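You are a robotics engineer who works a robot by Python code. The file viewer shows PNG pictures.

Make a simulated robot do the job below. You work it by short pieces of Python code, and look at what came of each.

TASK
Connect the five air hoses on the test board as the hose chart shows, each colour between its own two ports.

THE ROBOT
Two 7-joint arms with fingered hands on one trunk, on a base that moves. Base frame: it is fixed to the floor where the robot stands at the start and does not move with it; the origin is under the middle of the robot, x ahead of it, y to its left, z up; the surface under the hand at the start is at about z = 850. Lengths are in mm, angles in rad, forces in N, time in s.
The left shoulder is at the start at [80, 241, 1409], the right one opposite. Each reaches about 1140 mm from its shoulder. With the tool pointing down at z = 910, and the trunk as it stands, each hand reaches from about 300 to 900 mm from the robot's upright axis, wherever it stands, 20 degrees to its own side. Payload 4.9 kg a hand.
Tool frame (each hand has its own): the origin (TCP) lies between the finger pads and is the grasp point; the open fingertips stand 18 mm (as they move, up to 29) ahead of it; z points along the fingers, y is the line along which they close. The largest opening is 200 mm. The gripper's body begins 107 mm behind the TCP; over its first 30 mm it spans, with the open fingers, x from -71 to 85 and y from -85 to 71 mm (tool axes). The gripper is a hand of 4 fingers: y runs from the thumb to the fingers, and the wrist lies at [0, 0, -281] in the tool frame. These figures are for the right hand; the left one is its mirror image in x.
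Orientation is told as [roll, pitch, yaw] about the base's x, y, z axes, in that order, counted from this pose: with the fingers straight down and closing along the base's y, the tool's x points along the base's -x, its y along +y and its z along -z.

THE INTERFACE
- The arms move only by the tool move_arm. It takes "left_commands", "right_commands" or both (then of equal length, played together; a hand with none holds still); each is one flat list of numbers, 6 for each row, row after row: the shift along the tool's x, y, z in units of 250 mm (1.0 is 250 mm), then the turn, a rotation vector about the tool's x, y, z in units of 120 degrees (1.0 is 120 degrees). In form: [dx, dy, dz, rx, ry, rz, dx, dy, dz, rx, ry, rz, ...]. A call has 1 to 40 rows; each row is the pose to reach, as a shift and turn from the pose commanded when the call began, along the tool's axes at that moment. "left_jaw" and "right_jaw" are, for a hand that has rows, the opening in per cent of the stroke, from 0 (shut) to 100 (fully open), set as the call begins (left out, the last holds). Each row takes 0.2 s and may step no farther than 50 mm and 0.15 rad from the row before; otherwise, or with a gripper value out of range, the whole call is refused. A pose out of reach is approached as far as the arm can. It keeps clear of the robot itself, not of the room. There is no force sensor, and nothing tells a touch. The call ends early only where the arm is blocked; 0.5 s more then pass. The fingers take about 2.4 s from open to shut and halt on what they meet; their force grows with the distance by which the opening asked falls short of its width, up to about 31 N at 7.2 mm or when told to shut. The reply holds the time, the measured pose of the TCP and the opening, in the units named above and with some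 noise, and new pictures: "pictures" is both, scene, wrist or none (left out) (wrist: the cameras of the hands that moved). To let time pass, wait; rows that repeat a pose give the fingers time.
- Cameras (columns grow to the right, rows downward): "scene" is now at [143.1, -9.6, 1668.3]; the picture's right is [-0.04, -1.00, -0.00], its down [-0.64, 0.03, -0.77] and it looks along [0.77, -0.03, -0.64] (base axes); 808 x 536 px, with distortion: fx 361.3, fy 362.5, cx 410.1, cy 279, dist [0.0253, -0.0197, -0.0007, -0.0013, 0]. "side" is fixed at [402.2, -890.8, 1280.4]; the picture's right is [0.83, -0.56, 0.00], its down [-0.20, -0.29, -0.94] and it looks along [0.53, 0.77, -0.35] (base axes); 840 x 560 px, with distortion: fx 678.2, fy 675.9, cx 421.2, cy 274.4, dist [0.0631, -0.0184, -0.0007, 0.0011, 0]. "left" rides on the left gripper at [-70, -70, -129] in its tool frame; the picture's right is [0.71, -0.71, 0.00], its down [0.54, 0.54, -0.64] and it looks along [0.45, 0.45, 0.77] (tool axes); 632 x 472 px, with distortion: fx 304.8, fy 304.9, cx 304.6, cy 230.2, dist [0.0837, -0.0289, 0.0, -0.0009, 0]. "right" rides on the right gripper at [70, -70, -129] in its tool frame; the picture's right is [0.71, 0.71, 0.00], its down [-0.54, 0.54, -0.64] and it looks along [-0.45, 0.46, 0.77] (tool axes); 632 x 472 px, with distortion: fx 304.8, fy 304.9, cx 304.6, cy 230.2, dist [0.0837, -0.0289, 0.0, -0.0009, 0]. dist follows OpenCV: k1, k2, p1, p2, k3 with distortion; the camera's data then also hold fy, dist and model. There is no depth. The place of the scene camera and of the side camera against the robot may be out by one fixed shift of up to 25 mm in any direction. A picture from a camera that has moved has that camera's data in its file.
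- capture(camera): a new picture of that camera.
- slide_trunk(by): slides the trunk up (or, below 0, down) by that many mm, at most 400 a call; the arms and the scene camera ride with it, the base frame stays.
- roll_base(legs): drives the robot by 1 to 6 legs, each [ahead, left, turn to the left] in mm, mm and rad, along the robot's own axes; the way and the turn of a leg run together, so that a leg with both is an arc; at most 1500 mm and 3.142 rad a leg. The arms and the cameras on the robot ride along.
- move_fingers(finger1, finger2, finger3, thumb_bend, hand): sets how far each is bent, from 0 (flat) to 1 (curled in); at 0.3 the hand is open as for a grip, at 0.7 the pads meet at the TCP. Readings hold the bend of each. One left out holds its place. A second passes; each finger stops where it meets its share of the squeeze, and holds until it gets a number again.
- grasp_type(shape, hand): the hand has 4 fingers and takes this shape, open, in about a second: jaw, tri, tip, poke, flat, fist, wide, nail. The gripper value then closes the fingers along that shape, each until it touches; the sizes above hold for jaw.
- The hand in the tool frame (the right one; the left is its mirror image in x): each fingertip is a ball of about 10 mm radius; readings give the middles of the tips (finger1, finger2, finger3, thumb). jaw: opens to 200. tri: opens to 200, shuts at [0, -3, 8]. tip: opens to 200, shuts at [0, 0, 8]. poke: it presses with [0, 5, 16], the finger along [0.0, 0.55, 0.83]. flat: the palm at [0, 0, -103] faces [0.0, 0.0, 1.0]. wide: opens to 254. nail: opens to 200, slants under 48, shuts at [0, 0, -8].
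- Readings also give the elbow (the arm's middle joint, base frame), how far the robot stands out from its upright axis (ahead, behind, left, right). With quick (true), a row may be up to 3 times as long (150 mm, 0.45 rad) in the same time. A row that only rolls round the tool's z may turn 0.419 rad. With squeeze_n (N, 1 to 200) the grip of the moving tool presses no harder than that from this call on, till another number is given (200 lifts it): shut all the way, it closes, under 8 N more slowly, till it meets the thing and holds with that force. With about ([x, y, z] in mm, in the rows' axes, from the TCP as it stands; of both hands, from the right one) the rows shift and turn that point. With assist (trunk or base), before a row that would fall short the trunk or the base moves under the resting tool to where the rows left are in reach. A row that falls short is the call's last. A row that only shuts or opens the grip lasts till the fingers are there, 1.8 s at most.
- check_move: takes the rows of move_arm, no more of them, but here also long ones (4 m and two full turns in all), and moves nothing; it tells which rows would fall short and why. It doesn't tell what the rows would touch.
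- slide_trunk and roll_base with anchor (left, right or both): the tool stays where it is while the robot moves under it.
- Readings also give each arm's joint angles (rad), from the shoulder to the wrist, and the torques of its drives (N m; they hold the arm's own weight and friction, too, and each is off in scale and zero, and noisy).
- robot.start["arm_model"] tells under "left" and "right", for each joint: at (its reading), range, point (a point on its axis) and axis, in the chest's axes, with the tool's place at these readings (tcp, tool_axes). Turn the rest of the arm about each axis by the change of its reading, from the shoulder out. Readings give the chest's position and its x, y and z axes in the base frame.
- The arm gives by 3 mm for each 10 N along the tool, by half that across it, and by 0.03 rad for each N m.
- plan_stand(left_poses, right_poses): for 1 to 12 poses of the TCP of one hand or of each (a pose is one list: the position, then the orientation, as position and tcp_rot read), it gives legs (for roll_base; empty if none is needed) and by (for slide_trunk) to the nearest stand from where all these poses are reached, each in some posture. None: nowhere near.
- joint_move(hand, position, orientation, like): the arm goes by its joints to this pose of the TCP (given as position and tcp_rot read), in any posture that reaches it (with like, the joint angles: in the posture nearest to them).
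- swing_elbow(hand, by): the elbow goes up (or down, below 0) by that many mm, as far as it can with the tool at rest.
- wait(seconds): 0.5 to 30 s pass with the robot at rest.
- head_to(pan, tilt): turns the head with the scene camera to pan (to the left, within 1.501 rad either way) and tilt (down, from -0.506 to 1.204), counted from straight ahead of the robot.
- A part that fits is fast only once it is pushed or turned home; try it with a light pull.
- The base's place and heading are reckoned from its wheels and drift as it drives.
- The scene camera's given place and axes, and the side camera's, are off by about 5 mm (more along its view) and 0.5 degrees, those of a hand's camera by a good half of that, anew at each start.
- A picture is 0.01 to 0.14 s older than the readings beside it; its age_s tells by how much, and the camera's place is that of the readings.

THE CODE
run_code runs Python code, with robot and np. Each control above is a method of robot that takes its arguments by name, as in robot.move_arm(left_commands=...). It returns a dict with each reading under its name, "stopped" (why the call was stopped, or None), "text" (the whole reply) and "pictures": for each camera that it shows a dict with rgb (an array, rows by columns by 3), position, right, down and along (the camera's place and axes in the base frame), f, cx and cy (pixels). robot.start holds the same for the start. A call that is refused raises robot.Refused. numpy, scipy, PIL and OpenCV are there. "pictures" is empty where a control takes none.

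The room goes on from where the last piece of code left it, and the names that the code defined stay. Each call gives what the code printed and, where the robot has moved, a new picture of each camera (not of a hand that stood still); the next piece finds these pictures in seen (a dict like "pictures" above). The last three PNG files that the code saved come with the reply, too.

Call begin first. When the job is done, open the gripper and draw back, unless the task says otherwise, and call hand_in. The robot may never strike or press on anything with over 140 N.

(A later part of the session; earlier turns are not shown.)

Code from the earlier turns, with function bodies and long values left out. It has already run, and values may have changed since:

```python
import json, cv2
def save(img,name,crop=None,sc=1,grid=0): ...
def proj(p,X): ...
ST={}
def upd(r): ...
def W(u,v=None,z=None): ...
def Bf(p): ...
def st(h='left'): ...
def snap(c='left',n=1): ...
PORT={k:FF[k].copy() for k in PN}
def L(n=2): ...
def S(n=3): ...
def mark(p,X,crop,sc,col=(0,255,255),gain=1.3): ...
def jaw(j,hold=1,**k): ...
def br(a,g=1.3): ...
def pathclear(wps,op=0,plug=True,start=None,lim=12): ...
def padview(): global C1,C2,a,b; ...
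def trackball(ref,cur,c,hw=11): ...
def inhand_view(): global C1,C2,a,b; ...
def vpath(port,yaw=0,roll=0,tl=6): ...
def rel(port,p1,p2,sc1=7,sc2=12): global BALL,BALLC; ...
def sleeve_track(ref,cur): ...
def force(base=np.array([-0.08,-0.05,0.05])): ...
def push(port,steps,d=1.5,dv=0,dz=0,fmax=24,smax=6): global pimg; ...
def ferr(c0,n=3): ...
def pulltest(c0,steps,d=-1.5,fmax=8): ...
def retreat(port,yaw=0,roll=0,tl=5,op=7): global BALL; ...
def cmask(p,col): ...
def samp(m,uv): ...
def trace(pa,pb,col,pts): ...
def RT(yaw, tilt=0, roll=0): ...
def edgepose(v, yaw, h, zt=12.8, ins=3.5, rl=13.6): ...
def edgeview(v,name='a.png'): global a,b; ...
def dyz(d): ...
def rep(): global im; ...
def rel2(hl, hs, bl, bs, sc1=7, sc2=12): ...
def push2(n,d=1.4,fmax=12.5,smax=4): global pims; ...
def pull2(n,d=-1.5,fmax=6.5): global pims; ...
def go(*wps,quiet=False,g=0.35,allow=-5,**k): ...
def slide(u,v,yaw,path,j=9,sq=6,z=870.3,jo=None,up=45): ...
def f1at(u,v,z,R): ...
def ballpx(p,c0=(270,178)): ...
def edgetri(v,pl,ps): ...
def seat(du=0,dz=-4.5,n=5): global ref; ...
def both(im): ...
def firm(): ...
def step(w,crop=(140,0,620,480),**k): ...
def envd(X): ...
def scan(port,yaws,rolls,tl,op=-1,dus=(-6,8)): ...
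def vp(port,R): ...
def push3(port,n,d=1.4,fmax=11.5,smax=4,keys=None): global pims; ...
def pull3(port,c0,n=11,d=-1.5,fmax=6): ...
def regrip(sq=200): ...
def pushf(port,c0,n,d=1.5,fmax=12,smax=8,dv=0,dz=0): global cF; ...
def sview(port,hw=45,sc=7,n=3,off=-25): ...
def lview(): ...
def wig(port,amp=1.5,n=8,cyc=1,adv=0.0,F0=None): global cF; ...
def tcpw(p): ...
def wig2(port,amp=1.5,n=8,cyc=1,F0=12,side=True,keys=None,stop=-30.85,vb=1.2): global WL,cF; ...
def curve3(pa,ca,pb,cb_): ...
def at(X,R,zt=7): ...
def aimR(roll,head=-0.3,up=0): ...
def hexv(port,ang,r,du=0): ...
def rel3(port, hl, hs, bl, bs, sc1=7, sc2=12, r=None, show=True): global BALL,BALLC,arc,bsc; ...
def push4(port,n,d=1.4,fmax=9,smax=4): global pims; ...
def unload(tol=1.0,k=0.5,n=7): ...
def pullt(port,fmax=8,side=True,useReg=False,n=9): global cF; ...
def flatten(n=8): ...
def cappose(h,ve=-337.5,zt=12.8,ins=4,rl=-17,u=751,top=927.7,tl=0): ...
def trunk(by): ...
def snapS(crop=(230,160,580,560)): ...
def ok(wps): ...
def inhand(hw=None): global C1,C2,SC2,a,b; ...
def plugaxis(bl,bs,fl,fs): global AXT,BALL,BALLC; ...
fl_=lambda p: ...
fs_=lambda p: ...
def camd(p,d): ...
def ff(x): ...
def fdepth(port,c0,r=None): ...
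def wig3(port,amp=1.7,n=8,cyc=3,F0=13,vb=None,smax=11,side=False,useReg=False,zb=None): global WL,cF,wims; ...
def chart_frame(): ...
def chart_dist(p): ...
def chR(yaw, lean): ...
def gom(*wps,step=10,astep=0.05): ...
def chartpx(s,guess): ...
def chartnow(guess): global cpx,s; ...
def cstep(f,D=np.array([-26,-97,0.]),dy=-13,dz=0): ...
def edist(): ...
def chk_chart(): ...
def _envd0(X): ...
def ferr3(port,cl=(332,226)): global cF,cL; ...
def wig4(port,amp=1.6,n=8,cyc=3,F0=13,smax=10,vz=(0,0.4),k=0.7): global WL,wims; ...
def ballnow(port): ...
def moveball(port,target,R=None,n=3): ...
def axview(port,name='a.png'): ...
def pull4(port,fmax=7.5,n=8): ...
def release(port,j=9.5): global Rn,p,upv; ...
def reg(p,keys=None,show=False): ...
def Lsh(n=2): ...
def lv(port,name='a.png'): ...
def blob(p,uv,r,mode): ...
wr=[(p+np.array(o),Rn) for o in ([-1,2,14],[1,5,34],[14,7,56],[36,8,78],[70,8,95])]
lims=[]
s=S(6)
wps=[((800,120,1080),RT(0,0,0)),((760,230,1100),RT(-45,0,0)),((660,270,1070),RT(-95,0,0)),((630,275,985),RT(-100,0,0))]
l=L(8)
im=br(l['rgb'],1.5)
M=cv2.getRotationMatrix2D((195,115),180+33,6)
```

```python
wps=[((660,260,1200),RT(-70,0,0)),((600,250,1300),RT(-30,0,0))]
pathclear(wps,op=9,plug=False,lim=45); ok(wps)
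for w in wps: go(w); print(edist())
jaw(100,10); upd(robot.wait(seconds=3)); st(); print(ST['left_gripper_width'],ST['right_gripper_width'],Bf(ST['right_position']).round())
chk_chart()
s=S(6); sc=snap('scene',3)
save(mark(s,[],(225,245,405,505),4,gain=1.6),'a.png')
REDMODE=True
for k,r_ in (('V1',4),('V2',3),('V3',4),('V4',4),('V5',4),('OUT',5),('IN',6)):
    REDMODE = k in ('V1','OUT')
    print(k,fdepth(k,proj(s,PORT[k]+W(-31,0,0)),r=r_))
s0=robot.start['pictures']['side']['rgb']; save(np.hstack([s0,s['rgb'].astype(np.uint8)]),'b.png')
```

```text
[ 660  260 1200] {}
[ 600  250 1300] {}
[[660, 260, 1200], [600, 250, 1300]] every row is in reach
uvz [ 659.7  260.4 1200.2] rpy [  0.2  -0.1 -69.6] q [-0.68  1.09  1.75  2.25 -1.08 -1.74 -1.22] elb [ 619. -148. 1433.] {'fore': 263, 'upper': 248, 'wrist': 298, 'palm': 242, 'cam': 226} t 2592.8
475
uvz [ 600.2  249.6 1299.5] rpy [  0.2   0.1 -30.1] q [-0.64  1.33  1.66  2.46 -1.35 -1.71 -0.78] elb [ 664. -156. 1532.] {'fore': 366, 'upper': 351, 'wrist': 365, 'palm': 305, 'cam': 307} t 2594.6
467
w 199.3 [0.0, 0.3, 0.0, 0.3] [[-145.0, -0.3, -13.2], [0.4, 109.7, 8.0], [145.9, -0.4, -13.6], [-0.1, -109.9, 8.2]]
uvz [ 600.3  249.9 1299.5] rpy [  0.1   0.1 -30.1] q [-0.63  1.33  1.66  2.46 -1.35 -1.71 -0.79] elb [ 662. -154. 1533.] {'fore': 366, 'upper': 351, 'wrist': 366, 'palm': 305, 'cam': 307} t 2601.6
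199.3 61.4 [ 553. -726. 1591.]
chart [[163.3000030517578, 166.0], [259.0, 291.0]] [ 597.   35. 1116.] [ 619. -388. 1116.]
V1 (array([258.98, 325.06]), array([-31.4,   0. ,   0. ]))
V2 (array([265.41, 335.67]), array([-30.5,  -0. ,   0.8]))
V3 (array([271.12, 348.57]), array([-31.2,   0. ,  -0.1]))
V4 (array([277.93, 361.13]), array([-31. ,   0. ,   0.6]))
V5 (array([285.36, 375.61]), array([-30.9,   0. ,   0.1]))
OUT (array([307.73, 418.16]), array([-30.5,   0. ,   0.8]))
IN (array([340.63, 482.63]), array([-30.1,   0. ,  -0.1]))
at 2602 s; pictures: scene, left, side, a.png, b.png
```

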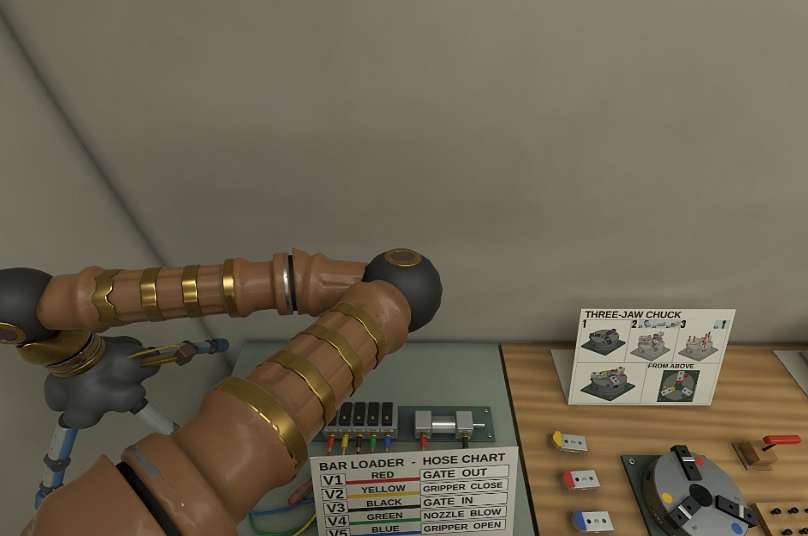

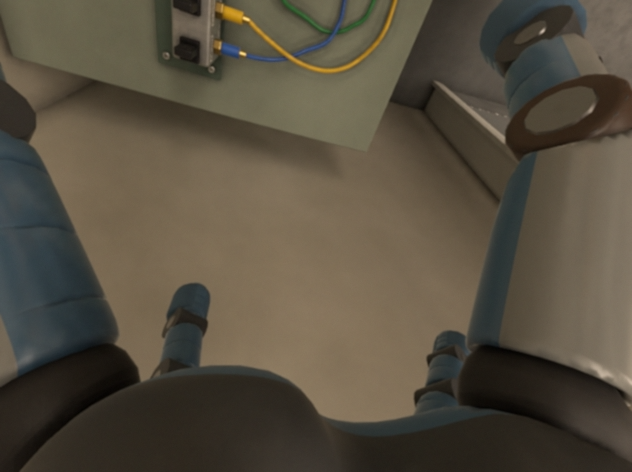

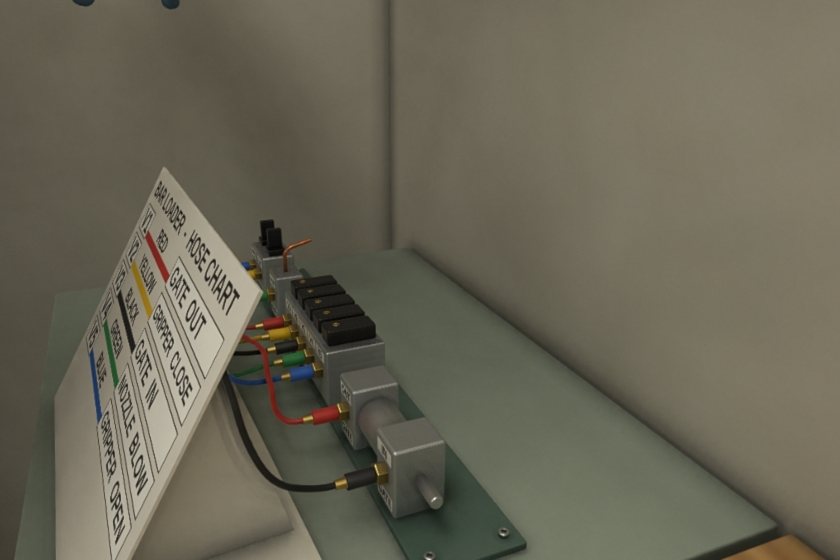

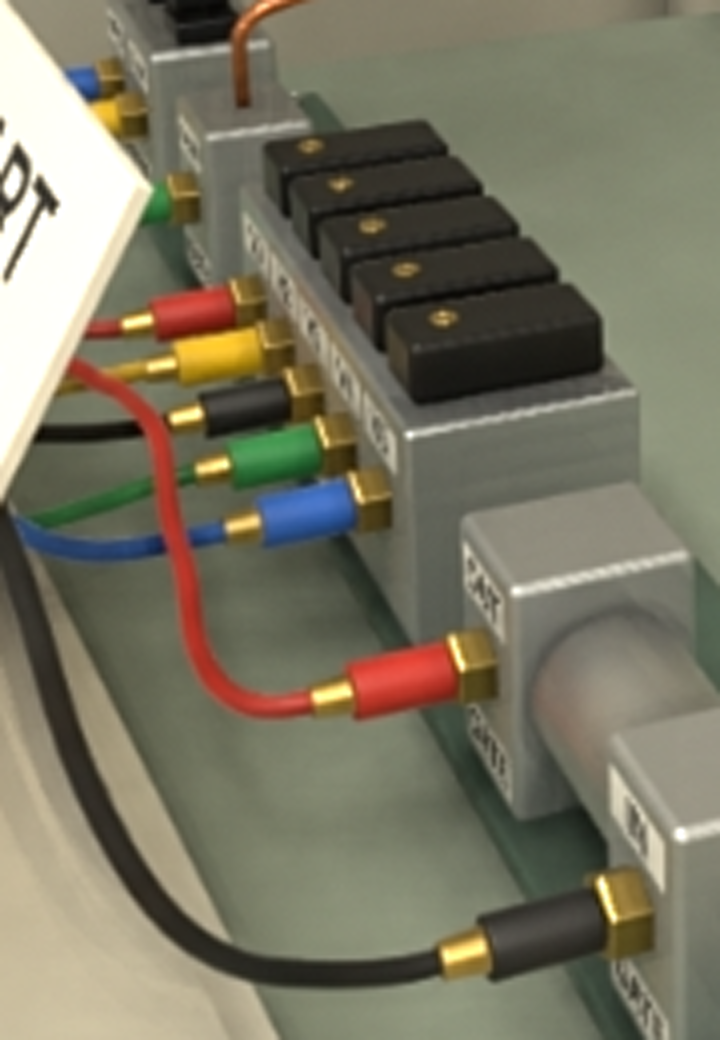

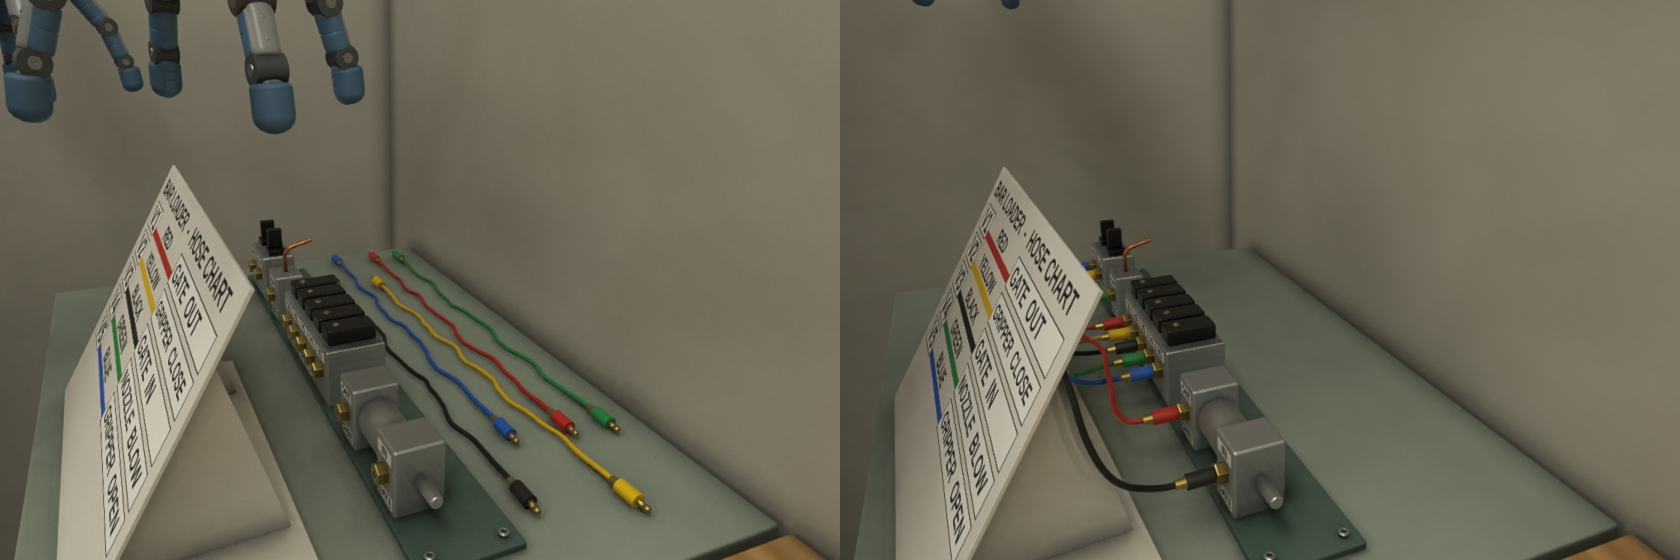

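Request:
hand_in()

```text
Handed in.
```

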